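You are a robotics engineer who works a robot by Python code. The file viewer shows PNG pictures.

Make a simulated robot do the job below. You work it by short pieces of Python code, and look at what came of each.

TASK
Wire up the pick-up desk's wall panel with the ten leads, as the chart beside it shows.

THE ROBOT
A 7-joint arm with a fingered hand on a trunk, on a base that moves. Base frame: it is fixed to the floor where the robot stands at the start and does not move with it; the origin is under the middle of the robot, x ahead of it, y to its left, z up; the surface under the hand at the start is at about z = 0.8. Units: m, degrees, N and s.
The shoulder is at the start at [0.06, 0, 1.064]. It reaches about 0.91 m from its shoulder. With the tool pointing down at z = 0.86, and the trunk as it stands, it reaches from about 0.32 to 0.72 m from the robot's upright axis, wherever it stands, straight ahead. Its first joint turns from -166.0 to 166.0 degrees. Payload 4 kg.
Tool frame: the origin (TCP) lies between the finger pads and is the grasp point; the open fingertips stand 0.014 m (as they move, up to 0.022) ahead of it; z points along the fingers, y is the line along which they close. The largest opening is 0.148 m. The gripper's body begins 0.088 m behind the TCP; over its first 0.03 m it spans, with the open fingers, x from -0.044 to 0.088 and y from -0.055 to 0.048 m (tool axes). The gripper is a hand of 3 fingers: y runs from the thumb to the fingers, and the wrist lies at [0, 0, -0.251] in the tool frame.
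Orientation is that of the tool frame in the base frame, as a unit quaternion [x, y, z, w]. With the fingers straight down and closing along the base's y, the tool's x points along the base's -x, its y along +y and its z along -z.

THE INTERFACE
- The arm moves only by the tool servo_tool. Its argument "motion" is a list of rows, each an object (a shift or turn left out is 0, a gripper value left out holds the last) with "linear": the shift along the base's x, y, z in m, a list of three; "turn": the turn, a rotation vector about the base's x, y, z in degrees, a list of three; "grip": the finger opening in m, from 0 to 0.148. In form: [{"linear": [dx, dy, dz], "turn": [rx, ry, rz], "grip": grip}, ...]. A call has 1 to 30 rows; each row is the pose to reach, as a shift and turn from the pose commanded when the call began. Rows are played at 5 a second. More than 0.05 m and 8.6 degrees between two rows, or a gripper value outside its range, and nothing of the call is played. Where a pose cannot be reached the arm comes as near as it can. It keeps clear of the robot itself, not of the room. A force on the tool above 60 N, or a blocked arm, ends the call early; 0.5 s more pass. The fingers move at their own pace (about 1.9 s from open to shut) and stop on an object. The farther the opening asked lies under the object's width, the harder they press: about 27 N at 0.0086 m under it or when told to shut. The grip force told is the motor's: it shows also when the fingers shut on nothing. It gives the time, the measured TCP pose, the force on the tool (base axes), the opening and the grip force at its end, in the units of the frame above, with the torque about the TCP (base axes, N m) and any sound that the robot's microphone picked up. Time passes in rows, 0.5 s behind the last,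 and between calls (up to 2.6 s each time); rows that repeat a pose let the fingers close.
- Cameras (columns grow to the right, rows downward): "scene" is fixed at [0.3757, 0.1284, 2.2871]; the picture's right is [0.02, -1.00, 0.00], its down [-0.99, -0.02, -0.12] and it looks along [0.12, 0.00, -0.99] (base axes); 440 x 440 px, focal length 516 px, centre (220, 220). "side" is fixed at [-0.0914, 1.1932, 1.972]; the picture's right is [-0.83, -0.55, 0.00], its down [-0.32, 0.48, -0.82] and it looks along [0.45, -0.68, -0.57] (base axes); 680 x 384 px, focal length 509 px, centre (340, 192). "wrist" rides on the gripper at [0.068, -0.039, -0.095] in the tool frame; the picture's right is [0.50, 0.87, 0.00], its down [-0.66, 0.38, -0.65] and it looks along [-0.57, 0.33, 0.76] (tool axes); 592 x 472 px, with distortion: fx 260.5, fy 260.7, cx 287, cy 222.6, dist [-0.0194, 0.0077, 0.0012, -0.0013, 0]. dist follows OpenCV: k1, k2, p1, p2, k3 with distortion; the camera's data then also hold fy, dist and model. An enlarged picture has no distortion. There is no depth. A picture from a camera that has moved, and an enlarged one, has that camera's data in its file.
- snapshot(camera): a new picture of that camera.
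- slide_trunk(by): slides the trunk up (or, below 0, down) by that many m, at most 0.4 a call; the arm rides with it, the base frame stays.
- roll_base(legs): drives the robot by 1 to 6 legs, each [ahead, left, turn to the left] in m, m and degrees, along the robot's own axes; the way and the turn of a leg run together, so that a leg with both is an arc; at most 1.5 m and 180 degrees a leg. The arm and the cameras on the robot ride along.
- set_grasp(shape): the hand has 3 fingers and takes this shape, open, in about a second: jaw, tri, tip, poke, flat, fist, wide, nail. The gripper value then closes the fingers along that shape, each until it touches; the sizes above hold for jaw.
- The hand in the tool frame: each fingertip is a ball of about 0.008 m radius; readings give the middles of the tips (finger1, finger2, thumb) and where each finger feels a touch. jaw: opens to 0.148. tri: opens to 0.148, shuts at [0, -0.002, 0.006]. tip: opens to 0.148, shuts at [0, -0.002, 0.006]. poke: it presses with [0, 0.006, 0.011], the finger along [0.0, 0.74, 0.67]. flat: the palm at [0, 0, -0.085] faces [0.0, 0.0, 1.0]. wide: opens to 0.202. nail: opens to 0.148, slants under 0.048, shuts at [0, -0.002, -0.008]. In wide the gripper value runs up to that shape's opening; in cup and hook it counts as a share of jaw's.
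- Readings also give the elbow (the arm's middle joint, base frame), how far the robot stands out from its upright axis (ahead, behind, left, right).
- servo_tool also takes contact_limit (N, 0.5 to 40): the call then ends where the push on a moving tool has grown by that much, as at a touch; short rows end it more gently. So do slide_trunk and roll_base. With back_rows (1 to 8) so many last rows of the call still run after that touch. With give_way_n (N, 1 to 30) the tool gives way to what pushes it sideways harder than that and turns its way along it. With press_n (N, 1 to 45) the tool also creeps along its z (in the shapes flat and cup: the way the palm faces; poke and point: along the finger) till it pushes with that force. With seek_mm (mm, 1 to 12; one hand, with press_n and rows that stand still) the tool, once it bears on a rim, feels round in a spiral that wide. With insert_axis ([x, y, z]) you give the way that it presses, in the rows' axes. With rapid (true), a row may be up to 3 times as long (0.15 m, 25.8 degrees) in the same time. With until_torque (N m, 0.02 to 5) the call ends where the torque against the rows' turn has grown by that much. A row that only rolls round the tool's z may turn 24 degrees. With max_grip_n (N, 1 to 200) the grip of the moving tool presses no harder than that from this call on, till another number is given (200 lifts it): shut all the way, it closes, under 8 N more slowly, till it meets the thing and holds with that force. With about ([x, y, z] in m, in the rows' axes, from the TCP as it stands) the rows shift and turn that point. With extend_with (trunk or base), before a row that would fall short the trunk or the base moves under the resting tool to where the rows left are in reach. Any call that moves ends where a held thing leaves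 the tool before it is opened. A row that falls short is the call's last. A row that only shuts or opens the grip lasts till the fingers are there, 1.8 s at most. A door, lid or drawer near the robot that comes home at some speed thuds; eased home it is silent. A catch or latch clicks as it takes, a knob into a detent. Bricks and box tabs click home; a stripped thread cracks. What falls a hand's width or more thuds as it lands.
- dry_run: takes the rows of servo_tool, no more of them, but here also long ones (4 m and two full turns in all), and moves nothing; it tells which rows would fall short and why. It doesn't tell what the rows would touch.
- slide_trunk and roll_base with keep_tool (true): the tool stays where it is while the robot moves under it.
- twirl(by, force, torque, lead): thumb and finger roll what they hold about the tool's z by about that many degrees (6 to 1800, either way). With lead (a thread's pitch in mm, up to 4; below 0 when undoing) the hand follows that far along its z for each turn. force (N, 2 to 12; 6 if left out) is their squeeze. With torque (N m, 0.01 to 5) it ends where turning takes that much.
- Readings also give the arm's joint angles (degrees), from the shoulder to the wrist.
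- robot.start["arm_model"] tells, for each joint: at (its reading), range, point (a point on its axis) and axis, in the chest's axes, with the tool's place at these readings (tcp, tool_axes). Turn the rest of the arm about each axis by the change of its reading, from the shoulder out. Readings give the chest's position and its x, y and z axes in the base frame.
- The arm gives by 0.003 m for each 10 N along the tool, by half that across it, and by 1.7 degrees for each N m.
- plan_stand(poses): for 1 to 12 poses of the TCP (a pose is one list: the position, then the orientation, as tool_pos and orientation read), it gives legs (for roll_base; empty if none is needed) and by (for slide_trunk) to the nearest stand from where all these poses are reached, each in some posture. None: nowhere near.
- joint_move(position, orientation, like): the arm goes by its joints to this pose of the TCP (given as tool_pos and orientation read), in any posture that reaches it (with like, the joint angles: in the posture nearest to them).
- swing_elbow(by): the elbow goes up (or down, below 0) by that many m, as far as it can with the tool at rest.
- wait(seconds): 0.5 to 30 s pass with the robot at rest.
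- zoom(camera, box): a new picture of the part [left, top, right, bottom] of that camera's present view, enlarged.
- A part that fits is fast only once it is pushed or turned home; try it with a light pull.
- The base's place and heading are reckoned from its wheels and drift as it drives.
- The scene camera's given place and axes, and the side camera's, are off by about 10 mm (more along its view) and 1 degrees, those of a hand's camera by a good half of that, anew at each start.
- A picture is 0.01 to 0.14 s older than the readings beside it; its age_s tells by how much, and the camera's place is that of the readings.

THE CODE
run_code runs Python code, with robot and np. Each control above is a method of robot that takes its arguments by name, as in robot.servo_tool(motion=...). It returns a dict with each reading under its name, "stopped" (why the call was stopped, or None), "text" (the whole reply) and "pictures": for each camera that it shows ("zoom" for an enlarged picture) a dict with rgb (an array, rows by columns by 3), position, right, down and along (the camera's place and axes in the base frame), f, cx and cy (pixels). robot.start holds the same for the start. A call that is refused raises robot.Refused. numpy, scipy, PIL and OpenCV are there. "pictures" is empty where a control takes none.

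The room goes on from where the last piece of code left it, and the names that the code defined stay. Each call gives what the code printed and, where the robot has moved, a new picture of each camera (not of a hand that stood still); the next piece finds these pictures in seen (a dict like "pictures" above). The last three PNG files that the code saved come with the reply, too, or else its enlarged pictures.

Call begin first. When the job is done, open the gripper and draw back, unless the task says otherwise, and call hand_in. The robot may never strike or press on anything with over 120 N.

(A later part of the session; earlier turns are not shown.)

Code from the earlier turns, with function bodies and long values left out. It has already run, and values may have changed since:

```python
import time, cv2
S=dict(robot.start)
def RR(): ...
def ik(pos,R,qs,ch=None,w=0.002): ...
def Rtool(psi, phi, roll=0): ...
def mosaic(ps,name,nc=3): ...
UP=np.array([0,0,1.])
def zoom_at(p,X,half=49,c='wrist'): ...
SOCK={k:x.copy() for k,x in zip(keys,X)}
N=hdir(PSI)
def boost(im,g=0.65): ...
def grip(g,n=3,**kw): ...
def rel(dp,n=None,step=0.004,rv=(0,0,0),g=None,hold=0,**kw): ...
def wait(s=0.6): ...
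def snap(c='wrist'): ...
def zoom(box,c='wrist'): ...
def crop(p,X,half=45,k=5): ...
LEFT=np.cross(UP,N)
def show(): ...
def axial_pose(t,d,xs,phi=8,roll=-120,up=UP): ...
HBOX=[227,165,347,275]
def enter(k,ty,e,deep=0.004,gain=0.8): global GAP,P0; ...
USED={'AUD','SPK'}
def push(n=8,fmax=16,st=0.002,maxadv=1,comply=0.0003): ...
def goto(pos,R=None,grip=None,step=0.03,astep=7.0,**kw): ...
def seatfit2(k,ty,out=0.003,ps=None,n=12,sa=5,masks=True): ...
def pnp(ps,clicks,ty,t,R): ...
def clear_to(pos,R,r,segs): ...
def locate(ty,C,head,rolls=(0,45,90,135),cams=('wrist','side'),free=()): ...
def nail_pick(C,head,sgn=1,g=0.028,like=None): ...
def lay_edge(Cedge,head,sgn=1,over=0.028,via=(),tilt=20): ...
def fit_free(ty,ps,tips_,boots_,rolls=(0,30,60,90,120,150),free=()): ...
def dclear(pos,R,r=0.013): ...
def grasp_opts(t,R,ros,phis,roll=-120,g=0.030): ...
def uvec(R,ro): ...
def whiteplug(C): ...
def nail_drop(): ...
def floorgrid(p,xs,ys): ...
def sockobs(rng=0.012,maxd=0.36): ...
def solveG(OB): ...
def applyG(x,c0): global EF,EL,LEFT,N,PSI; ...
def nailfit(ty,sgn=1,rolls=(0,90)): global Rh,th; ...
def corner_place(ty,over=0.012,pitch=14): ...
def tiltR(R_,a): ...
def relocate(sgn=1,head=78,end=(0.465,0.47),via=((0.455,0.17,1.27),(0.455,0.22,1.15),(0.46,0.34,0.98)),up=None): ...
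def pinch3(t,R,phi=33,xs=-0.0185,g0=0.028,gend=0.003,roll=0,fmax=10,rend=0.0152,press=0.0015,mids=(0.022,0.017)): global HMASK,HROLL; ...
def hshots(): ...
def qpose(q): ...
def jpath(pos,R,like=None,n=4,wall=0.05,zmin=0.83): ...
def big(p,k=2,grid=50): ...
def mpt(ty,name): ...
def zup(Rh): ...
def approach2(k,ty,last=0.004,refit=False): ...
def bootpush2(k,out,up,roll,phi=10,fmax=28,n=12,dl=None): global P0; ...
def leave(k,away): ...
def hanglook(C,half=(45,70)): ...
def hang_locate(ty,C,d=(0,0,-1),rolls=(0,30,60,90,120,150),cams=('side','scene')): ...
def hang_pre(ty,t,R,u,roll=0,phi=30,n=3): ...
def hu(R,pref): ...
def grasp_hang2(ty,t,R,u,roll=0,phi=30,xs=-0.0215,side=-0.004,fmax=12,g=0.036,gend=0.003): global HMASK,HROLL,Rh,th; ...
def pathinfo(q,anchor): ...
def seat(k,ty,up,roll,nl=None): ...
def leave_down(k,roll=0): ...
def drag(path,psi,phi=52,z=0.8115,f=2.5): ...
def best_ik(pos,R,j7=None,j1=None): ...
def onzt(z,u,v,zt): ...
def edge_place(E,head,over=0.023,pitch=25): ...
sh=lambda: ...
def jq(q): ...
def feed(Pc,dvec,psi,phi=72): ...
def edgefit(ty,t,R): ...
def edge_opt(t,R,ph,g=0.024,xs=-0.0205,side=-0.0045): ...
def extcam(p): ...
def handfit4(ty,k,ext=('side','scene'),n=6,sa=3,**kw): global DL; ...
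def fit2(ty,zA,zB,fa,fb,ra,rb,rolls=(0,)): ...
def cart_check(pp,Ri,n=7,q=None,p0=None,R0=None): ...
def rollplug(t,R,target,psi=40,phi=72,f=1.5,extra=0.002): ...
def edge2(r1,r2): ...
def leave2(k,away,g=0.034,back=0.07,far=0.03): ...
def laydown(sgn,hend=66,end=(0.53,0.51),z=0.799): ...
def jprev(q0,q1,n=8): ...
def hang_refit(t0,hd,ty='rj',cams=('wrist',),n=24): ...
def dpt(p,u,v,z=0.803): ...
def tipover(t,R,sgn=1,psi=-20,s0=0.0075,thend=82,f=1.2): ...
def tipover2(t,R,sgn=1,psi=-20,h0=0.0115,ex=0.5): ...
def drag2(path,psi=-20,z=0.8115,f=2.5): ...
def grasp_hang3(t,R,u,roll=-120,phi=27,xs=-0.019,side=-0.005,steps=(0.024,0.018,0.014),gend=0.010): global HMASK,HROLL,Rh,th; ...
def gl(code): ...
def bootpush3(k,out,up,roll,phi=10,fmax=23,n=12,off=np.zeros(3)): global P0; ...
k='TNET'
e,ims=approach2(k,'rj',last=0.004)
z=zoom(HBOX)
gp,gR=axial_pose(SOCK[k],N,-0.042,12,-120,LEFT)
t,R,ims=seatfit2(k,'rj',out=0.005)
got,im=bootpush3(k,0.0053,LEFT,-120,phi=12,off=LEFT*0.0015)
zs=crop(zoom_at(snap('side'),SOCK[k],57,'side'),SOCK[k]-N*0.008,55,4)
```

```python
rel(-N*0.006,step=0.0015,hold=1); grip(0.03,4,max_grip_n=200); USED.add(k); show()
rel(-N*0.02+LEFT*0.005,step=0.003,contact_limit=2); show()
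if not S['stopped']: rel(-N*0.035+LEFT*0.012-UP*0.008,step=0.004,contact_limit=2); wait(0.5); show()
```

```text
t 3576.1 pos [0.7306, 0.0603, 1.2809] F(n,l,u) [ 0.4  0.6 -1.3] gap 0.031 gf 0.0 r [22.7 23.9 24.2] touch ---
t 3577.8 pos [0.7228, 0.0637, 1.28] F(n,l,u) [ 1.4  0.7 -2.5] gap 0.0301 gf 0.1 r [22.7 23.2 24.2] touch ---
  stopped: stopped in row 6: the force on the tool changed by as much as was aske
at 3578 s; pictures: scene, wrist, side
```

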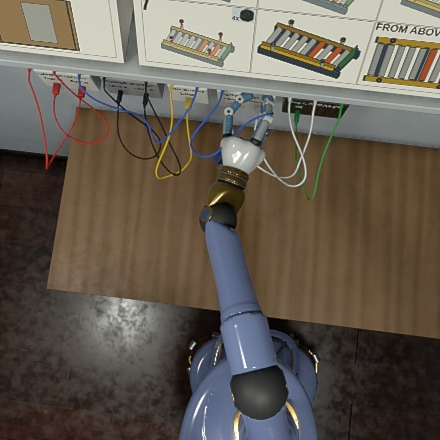

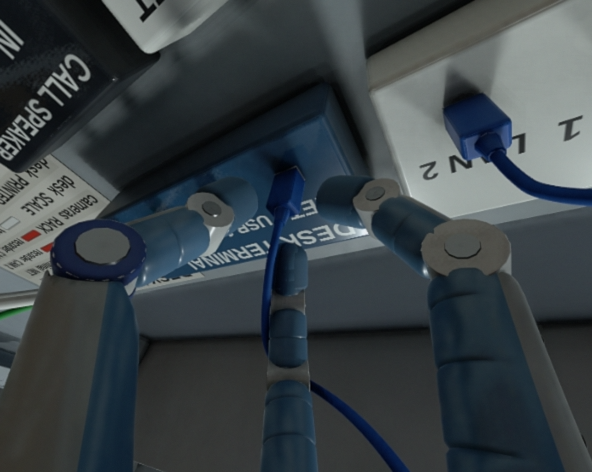

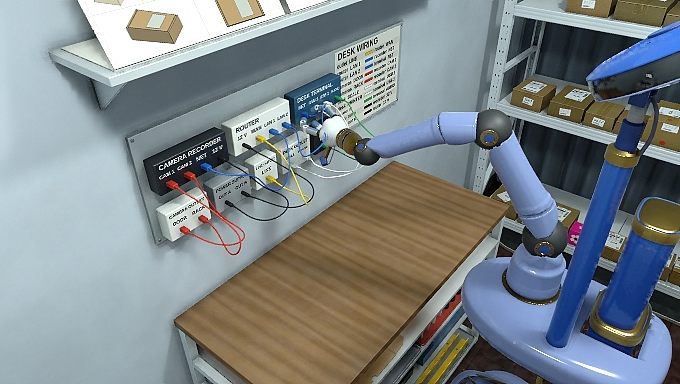

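```python
wait(0.6); show(); print(S['text'][:700])
z1=zoom([290,90,370,160],'side'); z2=zoom([205,85,305,185],'scene'); z3=zoom([0,150,330,420]); z4=zoom([220,230,420,400])
mosaic([z1,z2,boost(z3['rgb']),boost(z4['rgb'])],'a.png',2)
```

```text
t 3578.4 pos [0.7231, 0.0635, 1.2799] F(n,l,u) [ 2.2  0.9 -1.9] gap 0.0312 gf 0.1 r [22.7 23.2 24.2] touch ---
time: 3578.4
tool_pos: [0.7231, 0.0635, 1.2799]
orientation: [0.455, 0.54, 0.242, 0.666]
contact_force: [2.1, 0.6, -2.2]
mean force: [2.27, 0.63, -1.87]
torque: [0.0, 0.01, 0.04]
finger_gap: 0.0312
gripper_force: 0.1
shape: jaw
fingertips: [[0.0196, 0.0115, 0.0059], [-0.0201, 0.0115, 0.0062], [-0.0009, -0.0242, 0.0061]]
joint angles: [-18.5, 26.2, 0.3, 91.1, 53.9, -41.7, -75.8]
elbow: [0.1918, 0.083, 1.3963]
trunk travel left (down, up): [-0.545, 0.045]
robot x, y, heading: [-0.0459, 0.0529, -6.4]
stands out: [0.786, 0.349, 0.326, 0.322]
chest position: [-0.0469, 0.0527, 1.1093]
chest axes: [[0.9938, -0.1109, -0.0006], [0.1109, 0.9938, -0.0003], [0.0006, 0.0002, 1.0]]
at 3578 s; pictures: scene, wrist, side, a.png
```

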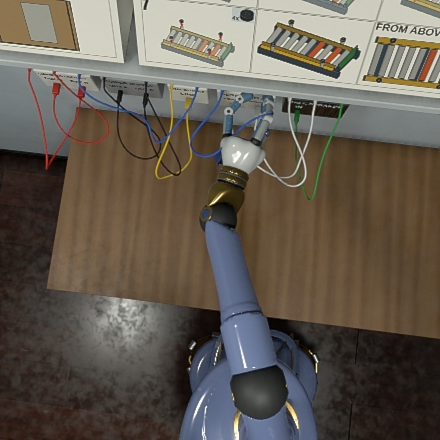

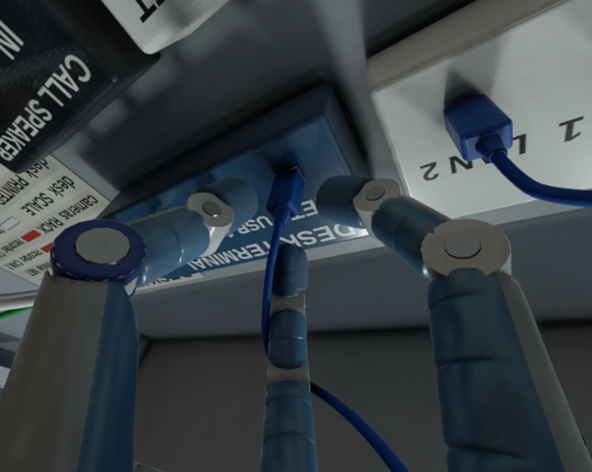

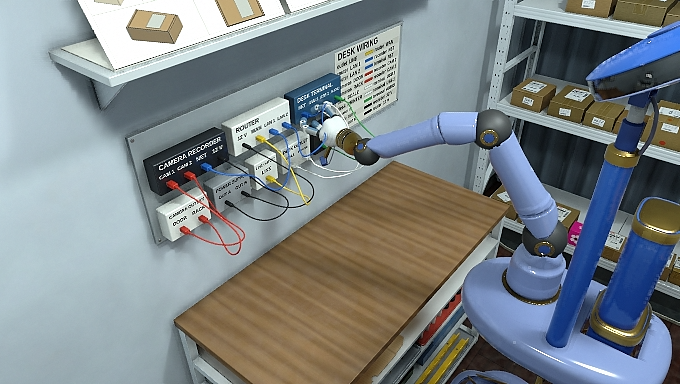

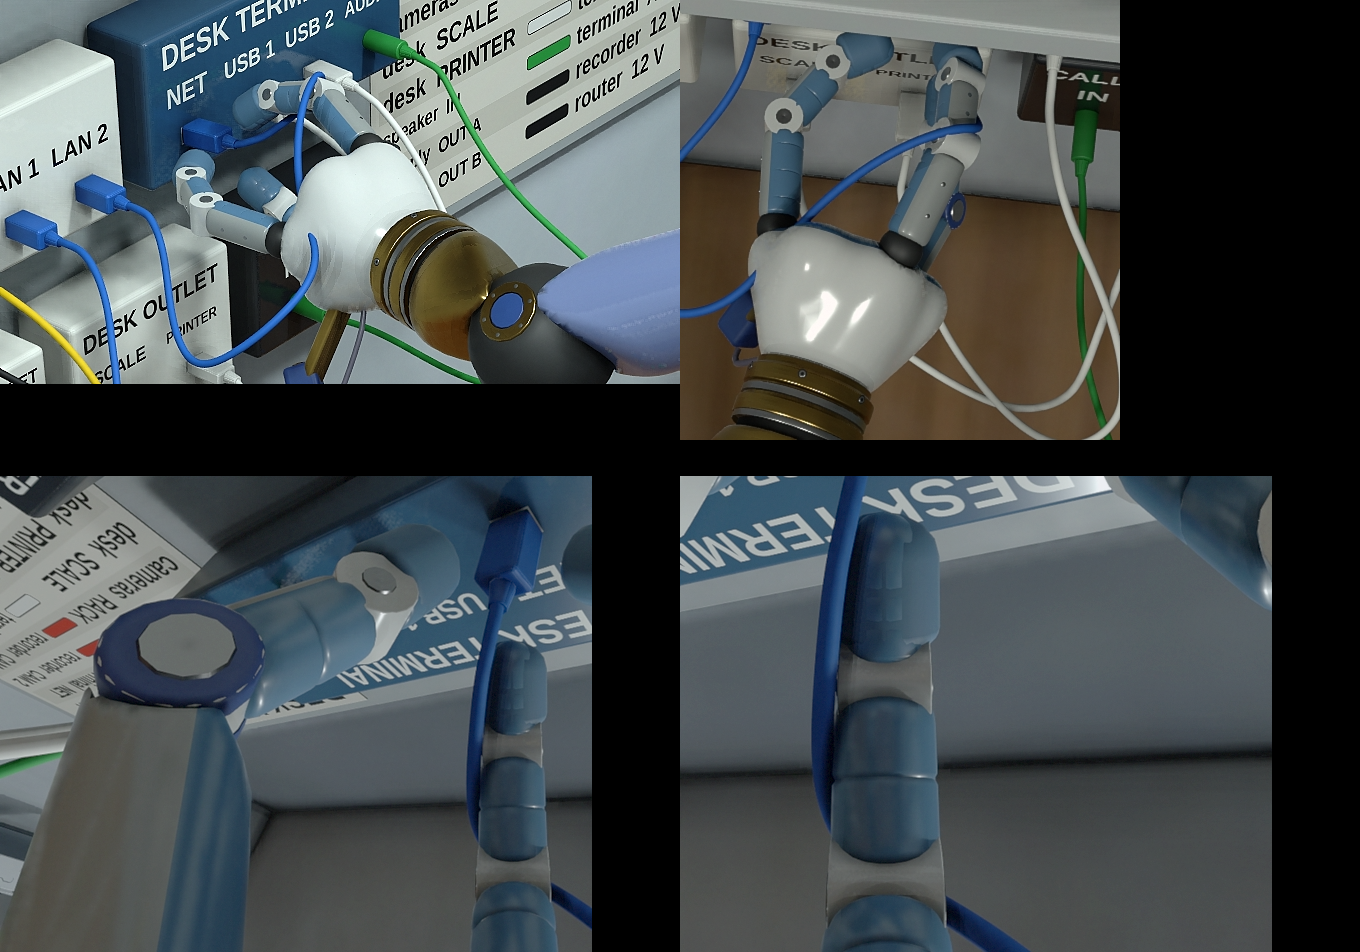

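```python
zt=RR().apply([0,0,1])
rel(LEFT*0.012-UP*0.006+N*0.002,step=0.002,rv=-zt*12,n=8,contact_limit=3); wait(0.5); show()
rel(LEFT*0.008-UP*0.006-N*0.008,step=0.002,rv=-zt*24,n=10,contact_limit=3); wait(0.5); show()
z1=zoom([290,90,370,160],'side'); z2=zoom([205,85,305,185],'scene'); mosaic([z1,z2],'a.png',2)
```

```text
t 3581.1 pos [0.7268, 0.0754, 1.2747] F(n,l,u) [-0.1 -0.  -0.2] gap 0.0311 gf 0.0 r [22.7 22.9 24.2] touch ---
t 3584.3 pos [0.7186, 0.0839, 1.2679] F(n,l,u) [ 0.6 -0.6 -1.8] gap 0.0304 gf 0.2 r [22.7 22.9 24.2] touch ---
at 3584 s; pictures: scene, wrist, side, a.png
```

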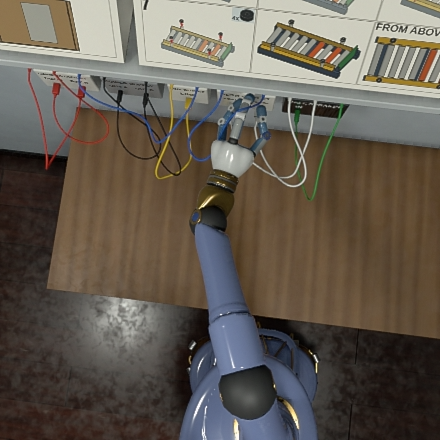

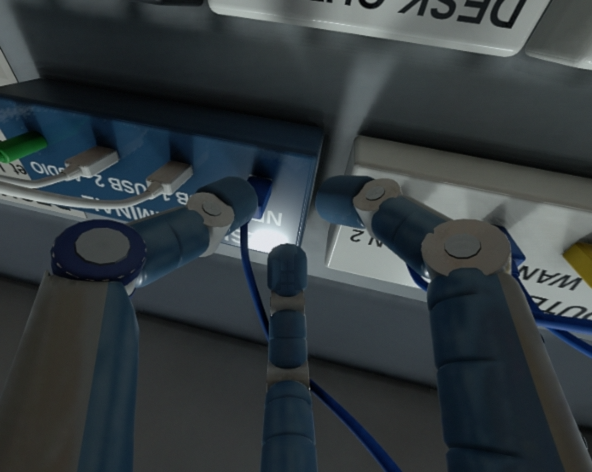

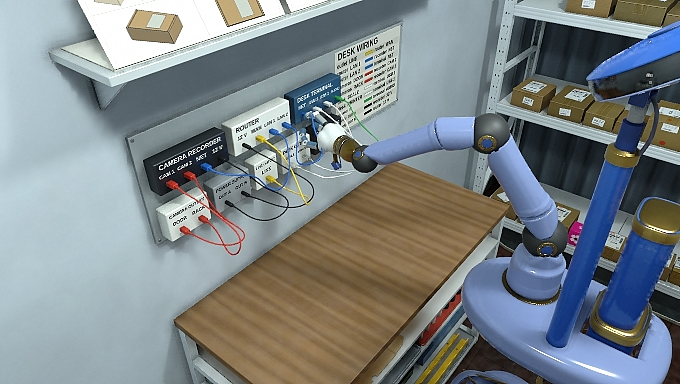

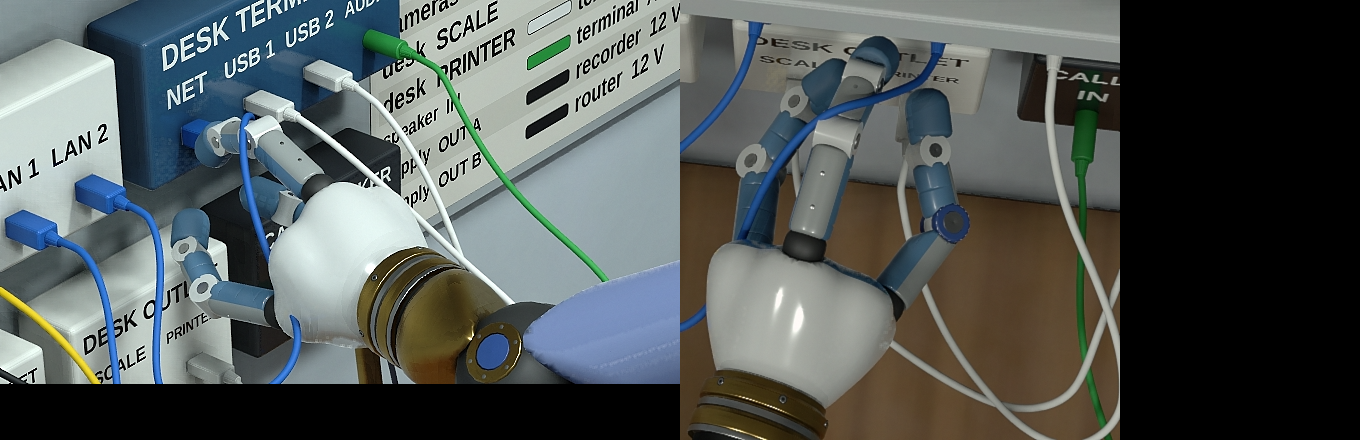

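```python
for dp in (-UP*0.015-N*0.004,-UP*0.012-N*0.012,-UP*0.006-N*0.015,-N*0.02):
    rel(dp,step=0.002,contact_limit=2.5); st=S['stopped']; wait(0.5); show()
    if st or np.linalg.norm(S['mean force'])>3: break
z1=zoom([290,90,380,175],'side'); z2=zoom([195,85,305,195],'scene'); mosaic([z1,z2],'a.png',2)
```

```text
t 3586.9 pos [0.7154, 0.0847, 1.254] F(n,l,u) [-0.2 -0.7 -0.6] gap 0.0304 gf 0.0 r [22.7 23.3 24.2] touch ---
t 3589.5 pos [0.7028, 0.086, 1.2411] F(n,l,u) [ 0.4 -0.8 -0.2] gap 0.0306 gf 0.0 r [22.7 23.3 24.2] touch ---
t 3592.2 pos [0.6886, 0.0878, 1.2345] F(n,l,u) [0.3 0.2 0.4] gap 0.0306 gf 0.1 r [22.7 23.3 24.2] touch ---
t 3595.3 pos [0.6686, 0.0907, 1.2364] F(n,l,u) [-0.3 -0.2 -0.1] gap 0.0305 gf 0.0 r [22.7 23.3 24.2] touch ---
at 3595 s; pictures: scene, wrist, side, a.png
```

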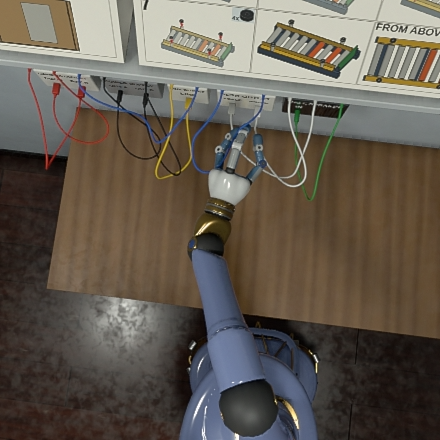

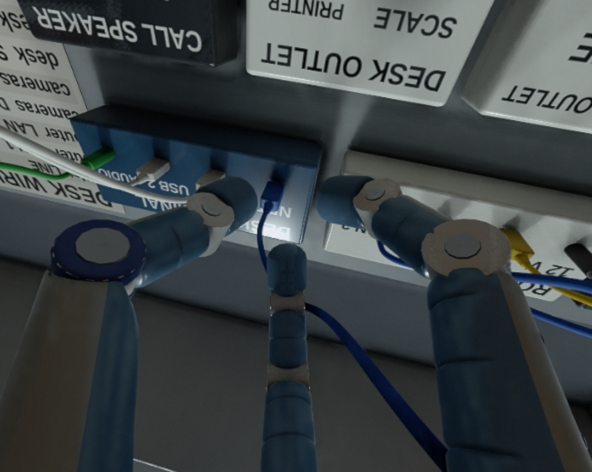

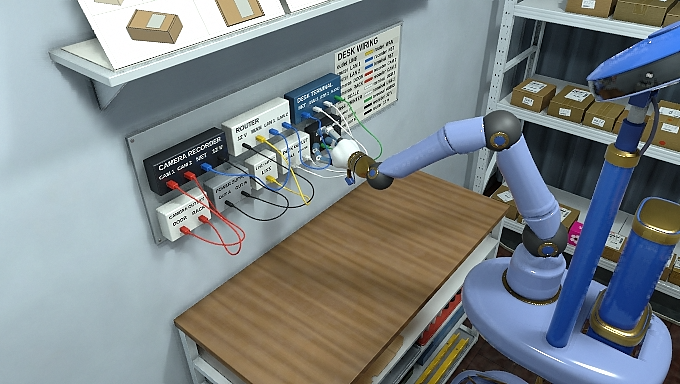

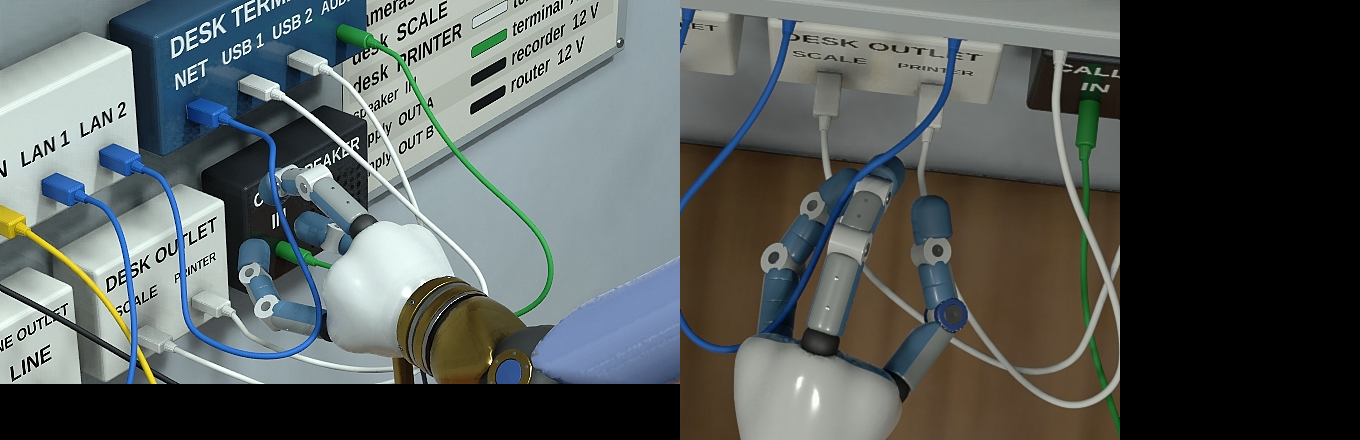

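```python
for dp in (-N*0.04,-N*0.04,-N*0.05,-N*0.04):
    rel(dp,step=0.004,contact_limit=2.5); st=S['stopped']; wait(0.5); show()
    if st or np.linalg.norm(S['mean force'])>3: break
wait(2); print(S['joint angles'])
z1=zoom([230,80,400,200],'side'); z2=zoom([175,85,335,225],'scene'); mosaic([z1,z2],'a.png',2)
```

```text
t 3598.3 pos [0.6297, 0.0965, 1.2359] F(n,l,u) [-0.1  0.4 -0. ] gap 0.0305 gf 0.0 r [22.7 23.3 24.2] touch ---
t 3601.2 pos [0.5901, 0.1024, 1.2364] F(n,l,u) [0.3 0.2 0.2] gap 0.0305 gf 0.1 r [22.7 23.3 24.2] touch ---
t 3604.7 pos [0.5403, 0.1081, 1.2346] F(n,l,u) [-0.   0.2  0.3] gap 0.0305 gf 0.0 r [22.7 23.3 24.2] touch ---
t 3607.6 pos [0.4997, 0.1136, 1.2357] F(n,l,u) [ 0.5 -0.  -0. ] gap 0.0305 gf 0.1 r [22.7 23.3 24.2] touch ---
[-36.5, 1.6, 1.4, 134.9, 60.1, -64.7, -102.8]
at 3610 s; pictures: scene, wrist, side, a.png
```

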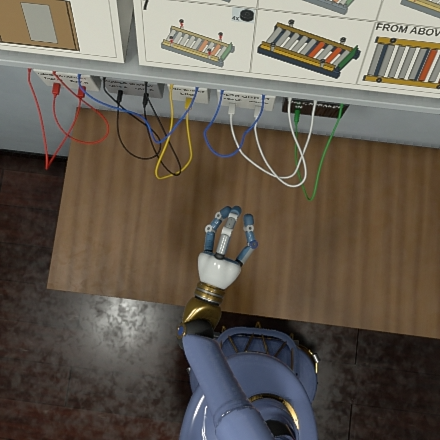

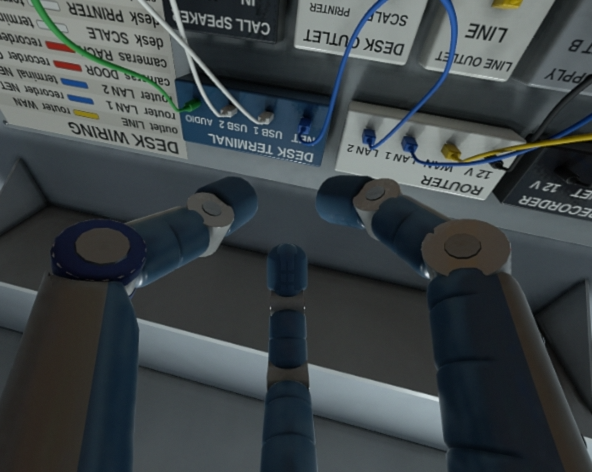

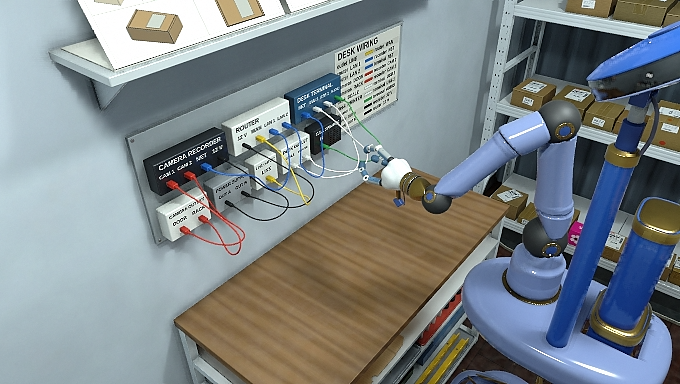

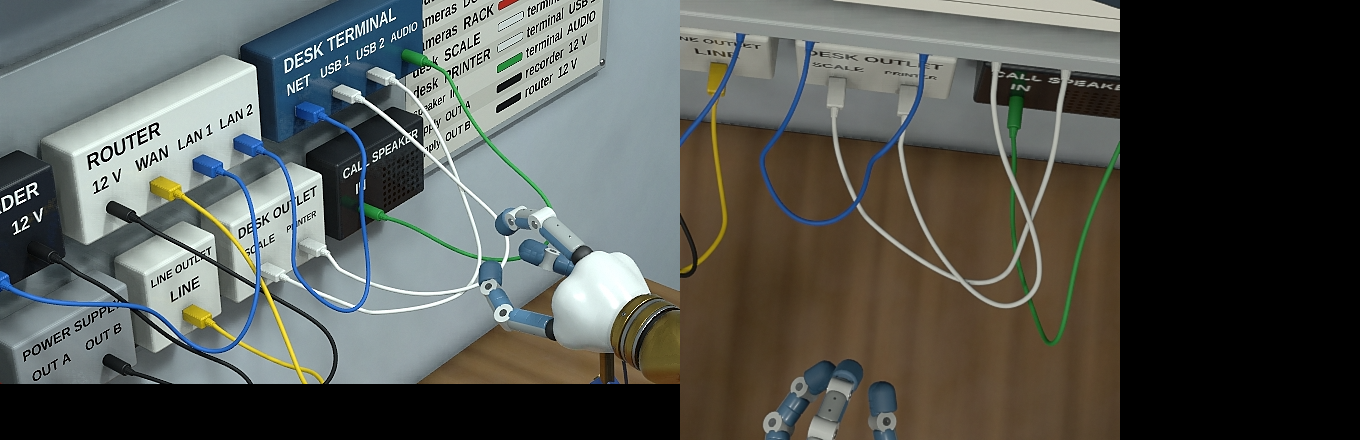

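```python
pw=np.array([0.45,0.0,1.40]); Rw=Rtool(-8,3,-60); qw,e_,a_=ik(pw,Rw,[0,-20,0,115,60,-20,0]); print(qw.round(0)); jprev(np.array(S['joint angles']),qw,5)
rel(-N*0.03,step=0.01)
jpath(pw,Rw,like=qw,n=4); grip(0.148,3,max_grip_n=200); wait(1)
ims=[]
for k_ in SOCK:
    e=crop(zoom_at(snap('side'),SOCK[k_],57,'side'),SOCK[k_]-N*0.012,40,4); im=np.ascontiguousarray(e['rgb']).astype(np.uint8).copy()
    cv2.putText(im,k_,(5,im.shape[0]-8),cv2.FONT_HERSHEY_SIMPLEX,0.8,(255,0,255),2); ims.append(im)
print(ims[0].shape); mosaic(ims,'a.png',5)
```

```text
[-23. -31. -12. 127.  69. -15.  46.]
[ -36.    2.    1.  135.   60.  -65. -103.] tcp [0.499 0.114 1.235] cam [0.407 0.139 1.157] w [0.263 0.2   1.235]
[-33.  -6.  -2. 133.  62. -52. -66.] tcp [0.502 0.078 1.267] cam [0.426 0.159 1.214] w [0.266 0.163 1.285]
[-30. -15.  -5. 131.  65. -40. -28.] tcp [0.495 0.047 1.305] cam [0.428 0.15  1.311] w [0.257 0.122 1.332]
[-26. -23.  -8. 129.  67. -28.   9.] tcp [0.478 0.021 1.349] cam [0.405 0.096 1.413] w [0.236 0.078 1.376]
[-23. -31. -12. 127.  69. -15.  46.] tcp [0.45 0.   1.4 ] cam [0.36  0.012 1.483] w [0.202 0.035 1.413]
jpath [-21.1, -30.8, -10.9, 127.6, 68.2, -14.5, 47.5] 0.263 1.137
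(320, 320, 3)
at 3619 s; pictures: scene, wrist, side, a.png
```

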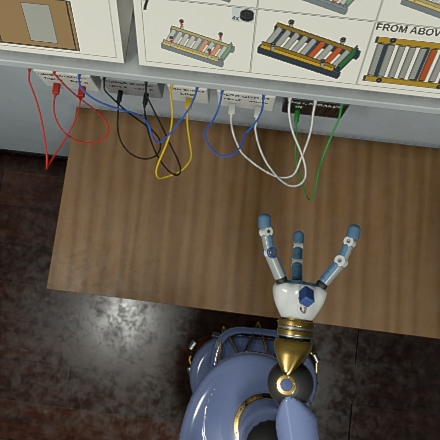

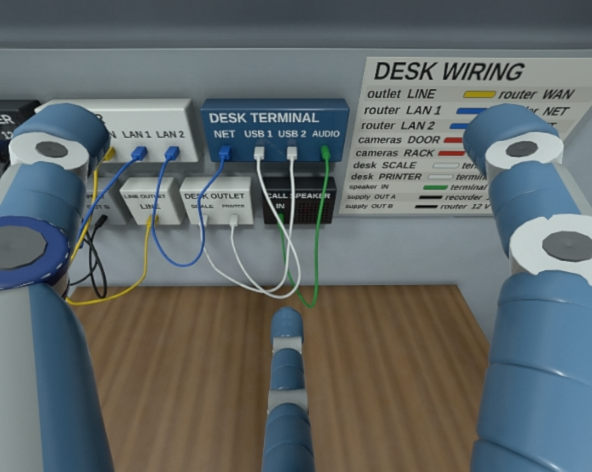

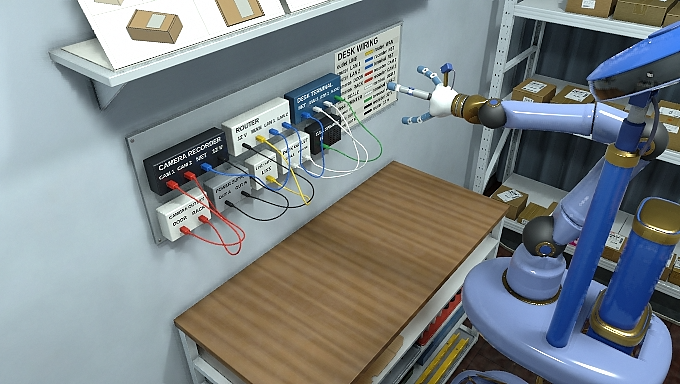

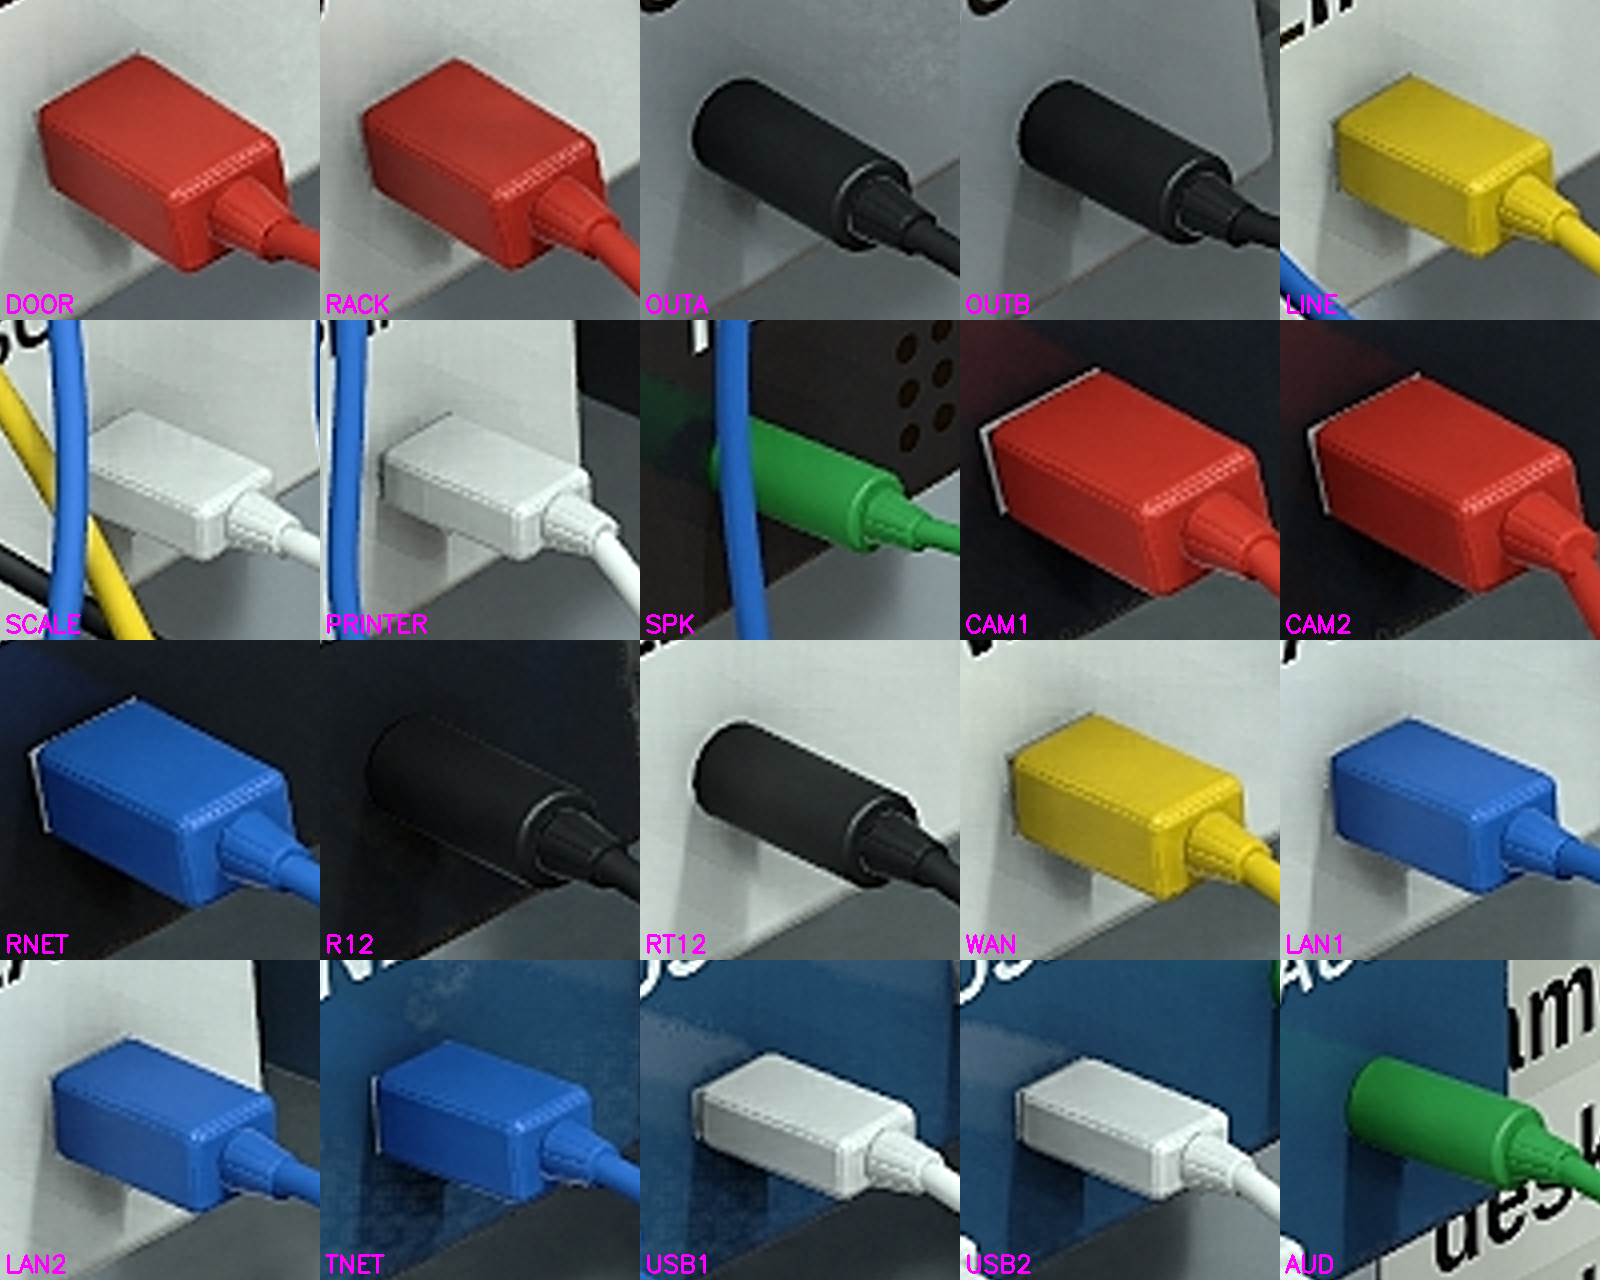

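```python
goto(np.array([0.45,-0.10,1.40]),Rtool(-25,3,-60),step=0.02); wait(1)
p=snap(); Cc_=SOCK['AUD']-LEFT*0.20+N*0.05+UP*-0.03
z1=zoom_at(p,Cc_,150); z2=zoom([150,110,330,260],'side'); z3=zoom([20,50,215,200],'scene'); z4=zoom([195,70,365,215],'scene')
mosaic([z1,z2,z3,z4],'a.png',2)
```

```text
at 3621 s; pictures: scene, wrist, side, a.png
```

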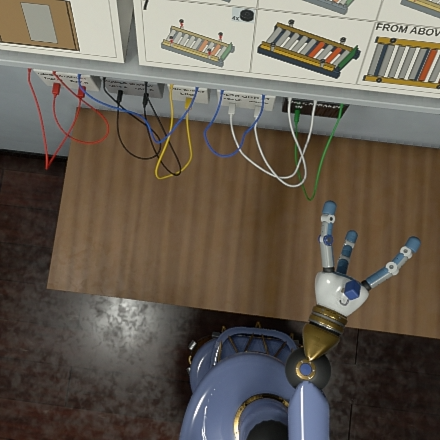

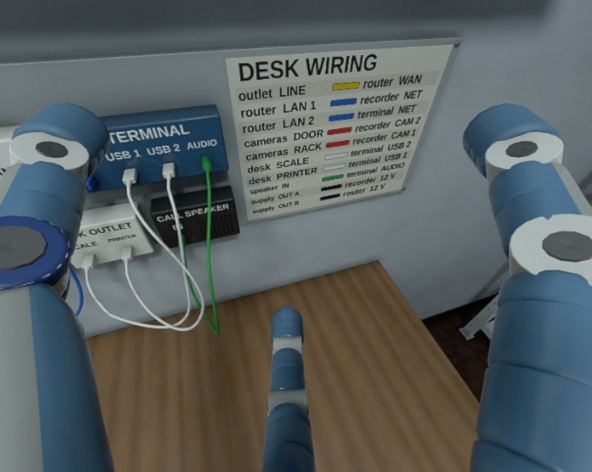

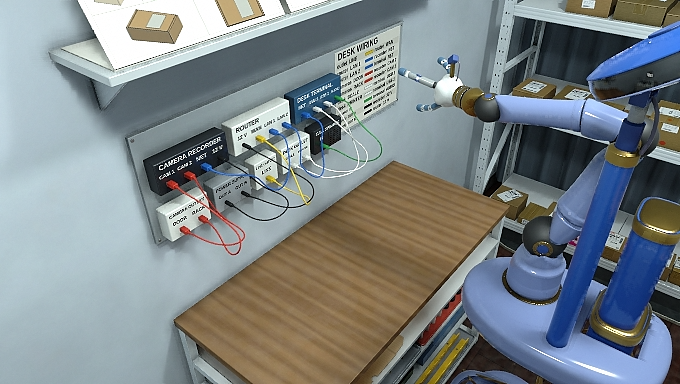

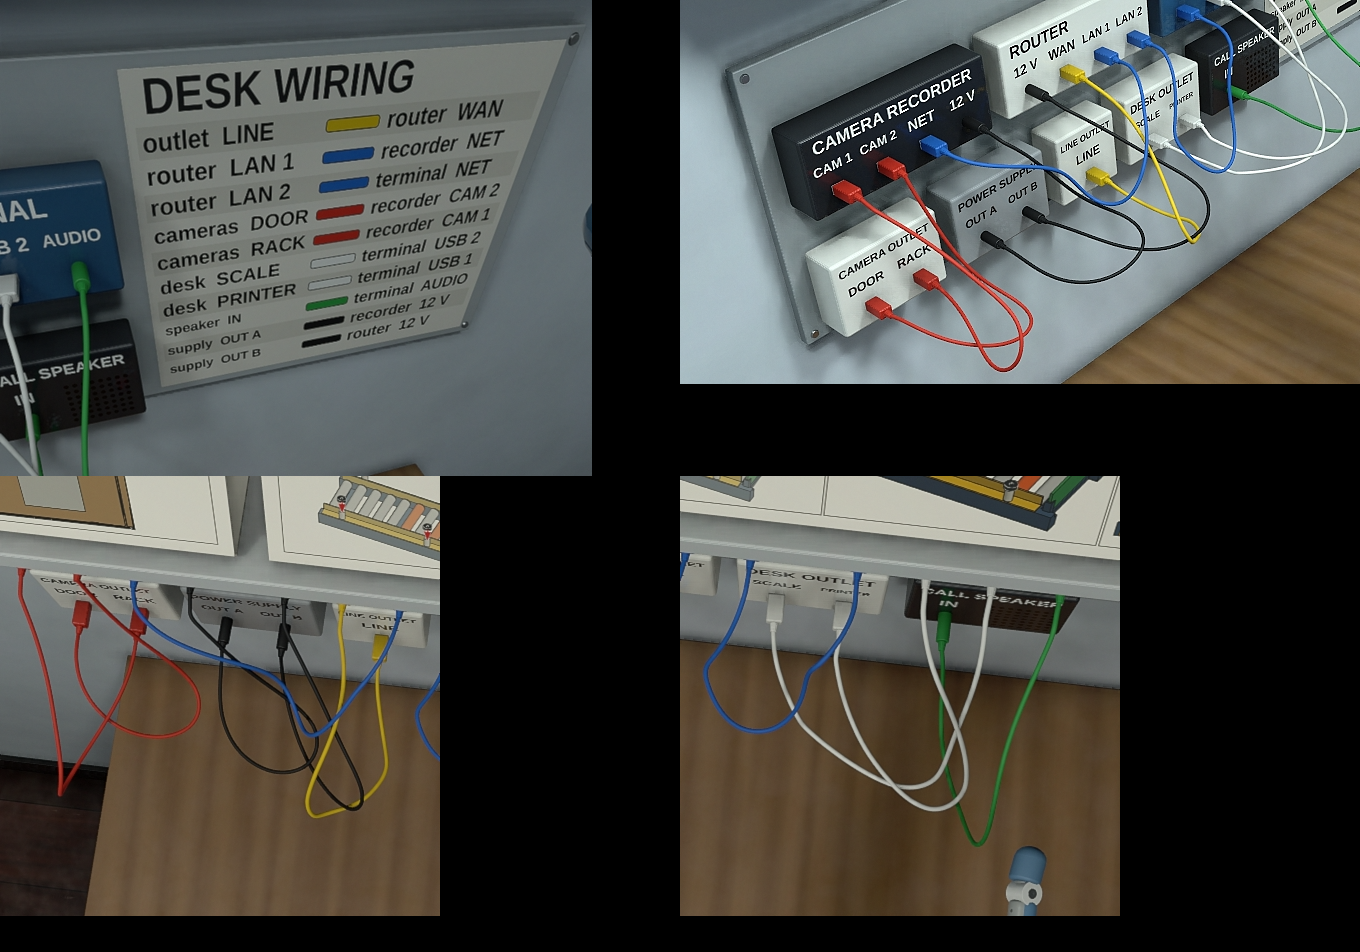

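```python
goto(np.array([0.42,-0.10,1.36]),RR(),step=0.02); wait(10); show()
mosaic([robot.start['pictures']['side'],snap('side'),robot.start['pictures']['scene'],snap('scene')],'a.png',2)
```

```text
t 3632.1 pos [0.4201, -0.0996, 1.3606] F(n,l,u) [ 0.  -0.   0.1] gap 0.1463 gf 0.1 r [82.1 81.6 82.3] touch ---
at 3632 s; pictures: scene, wrist, side, a.png
```

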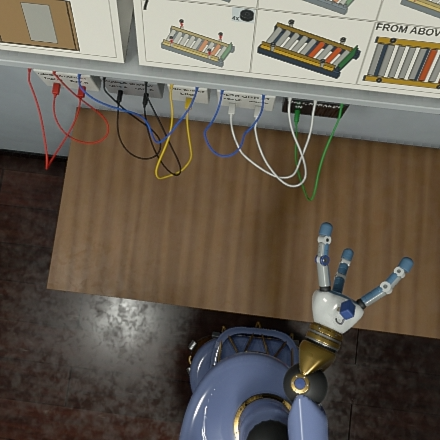

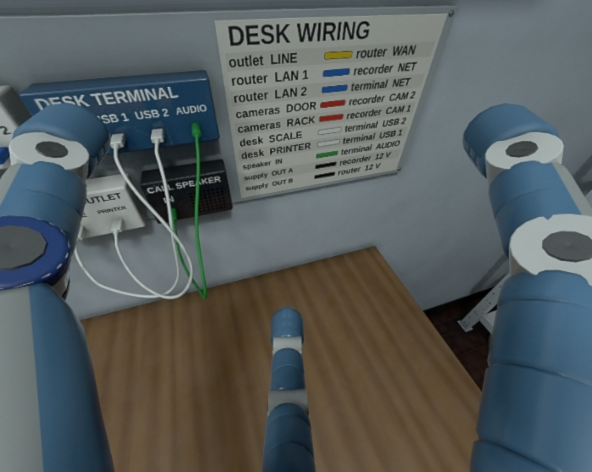

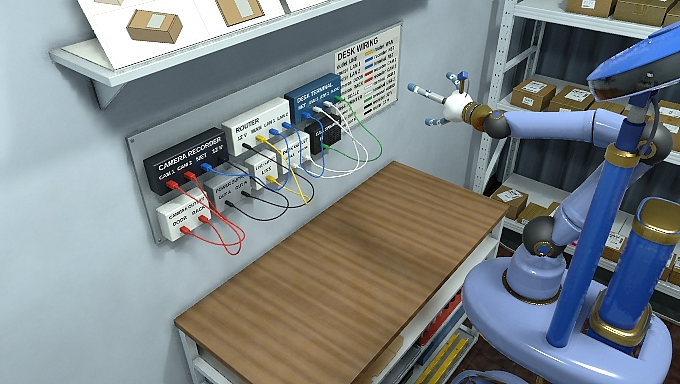

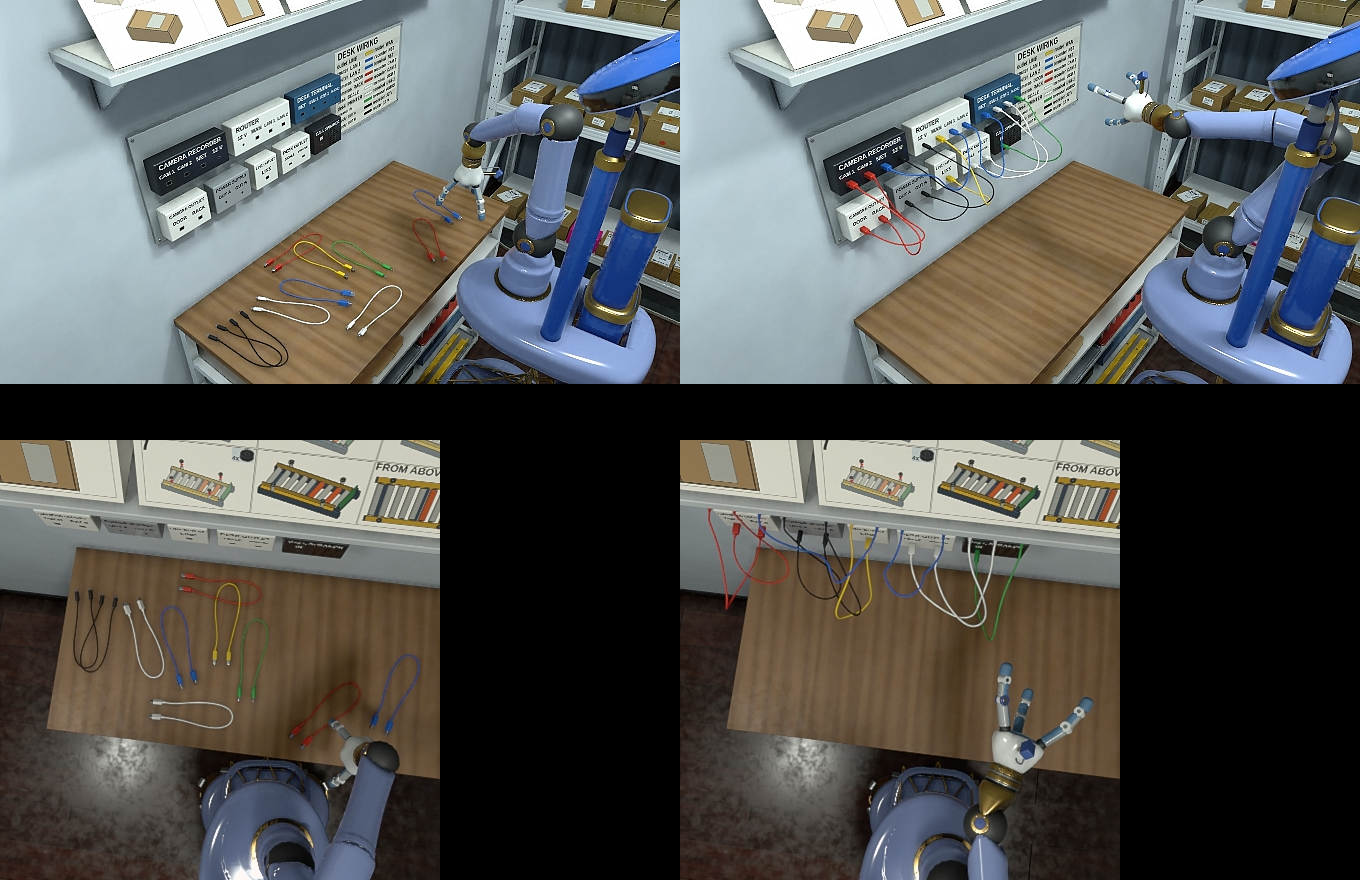

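Request:
hand_in()

```text
Handed in.
```

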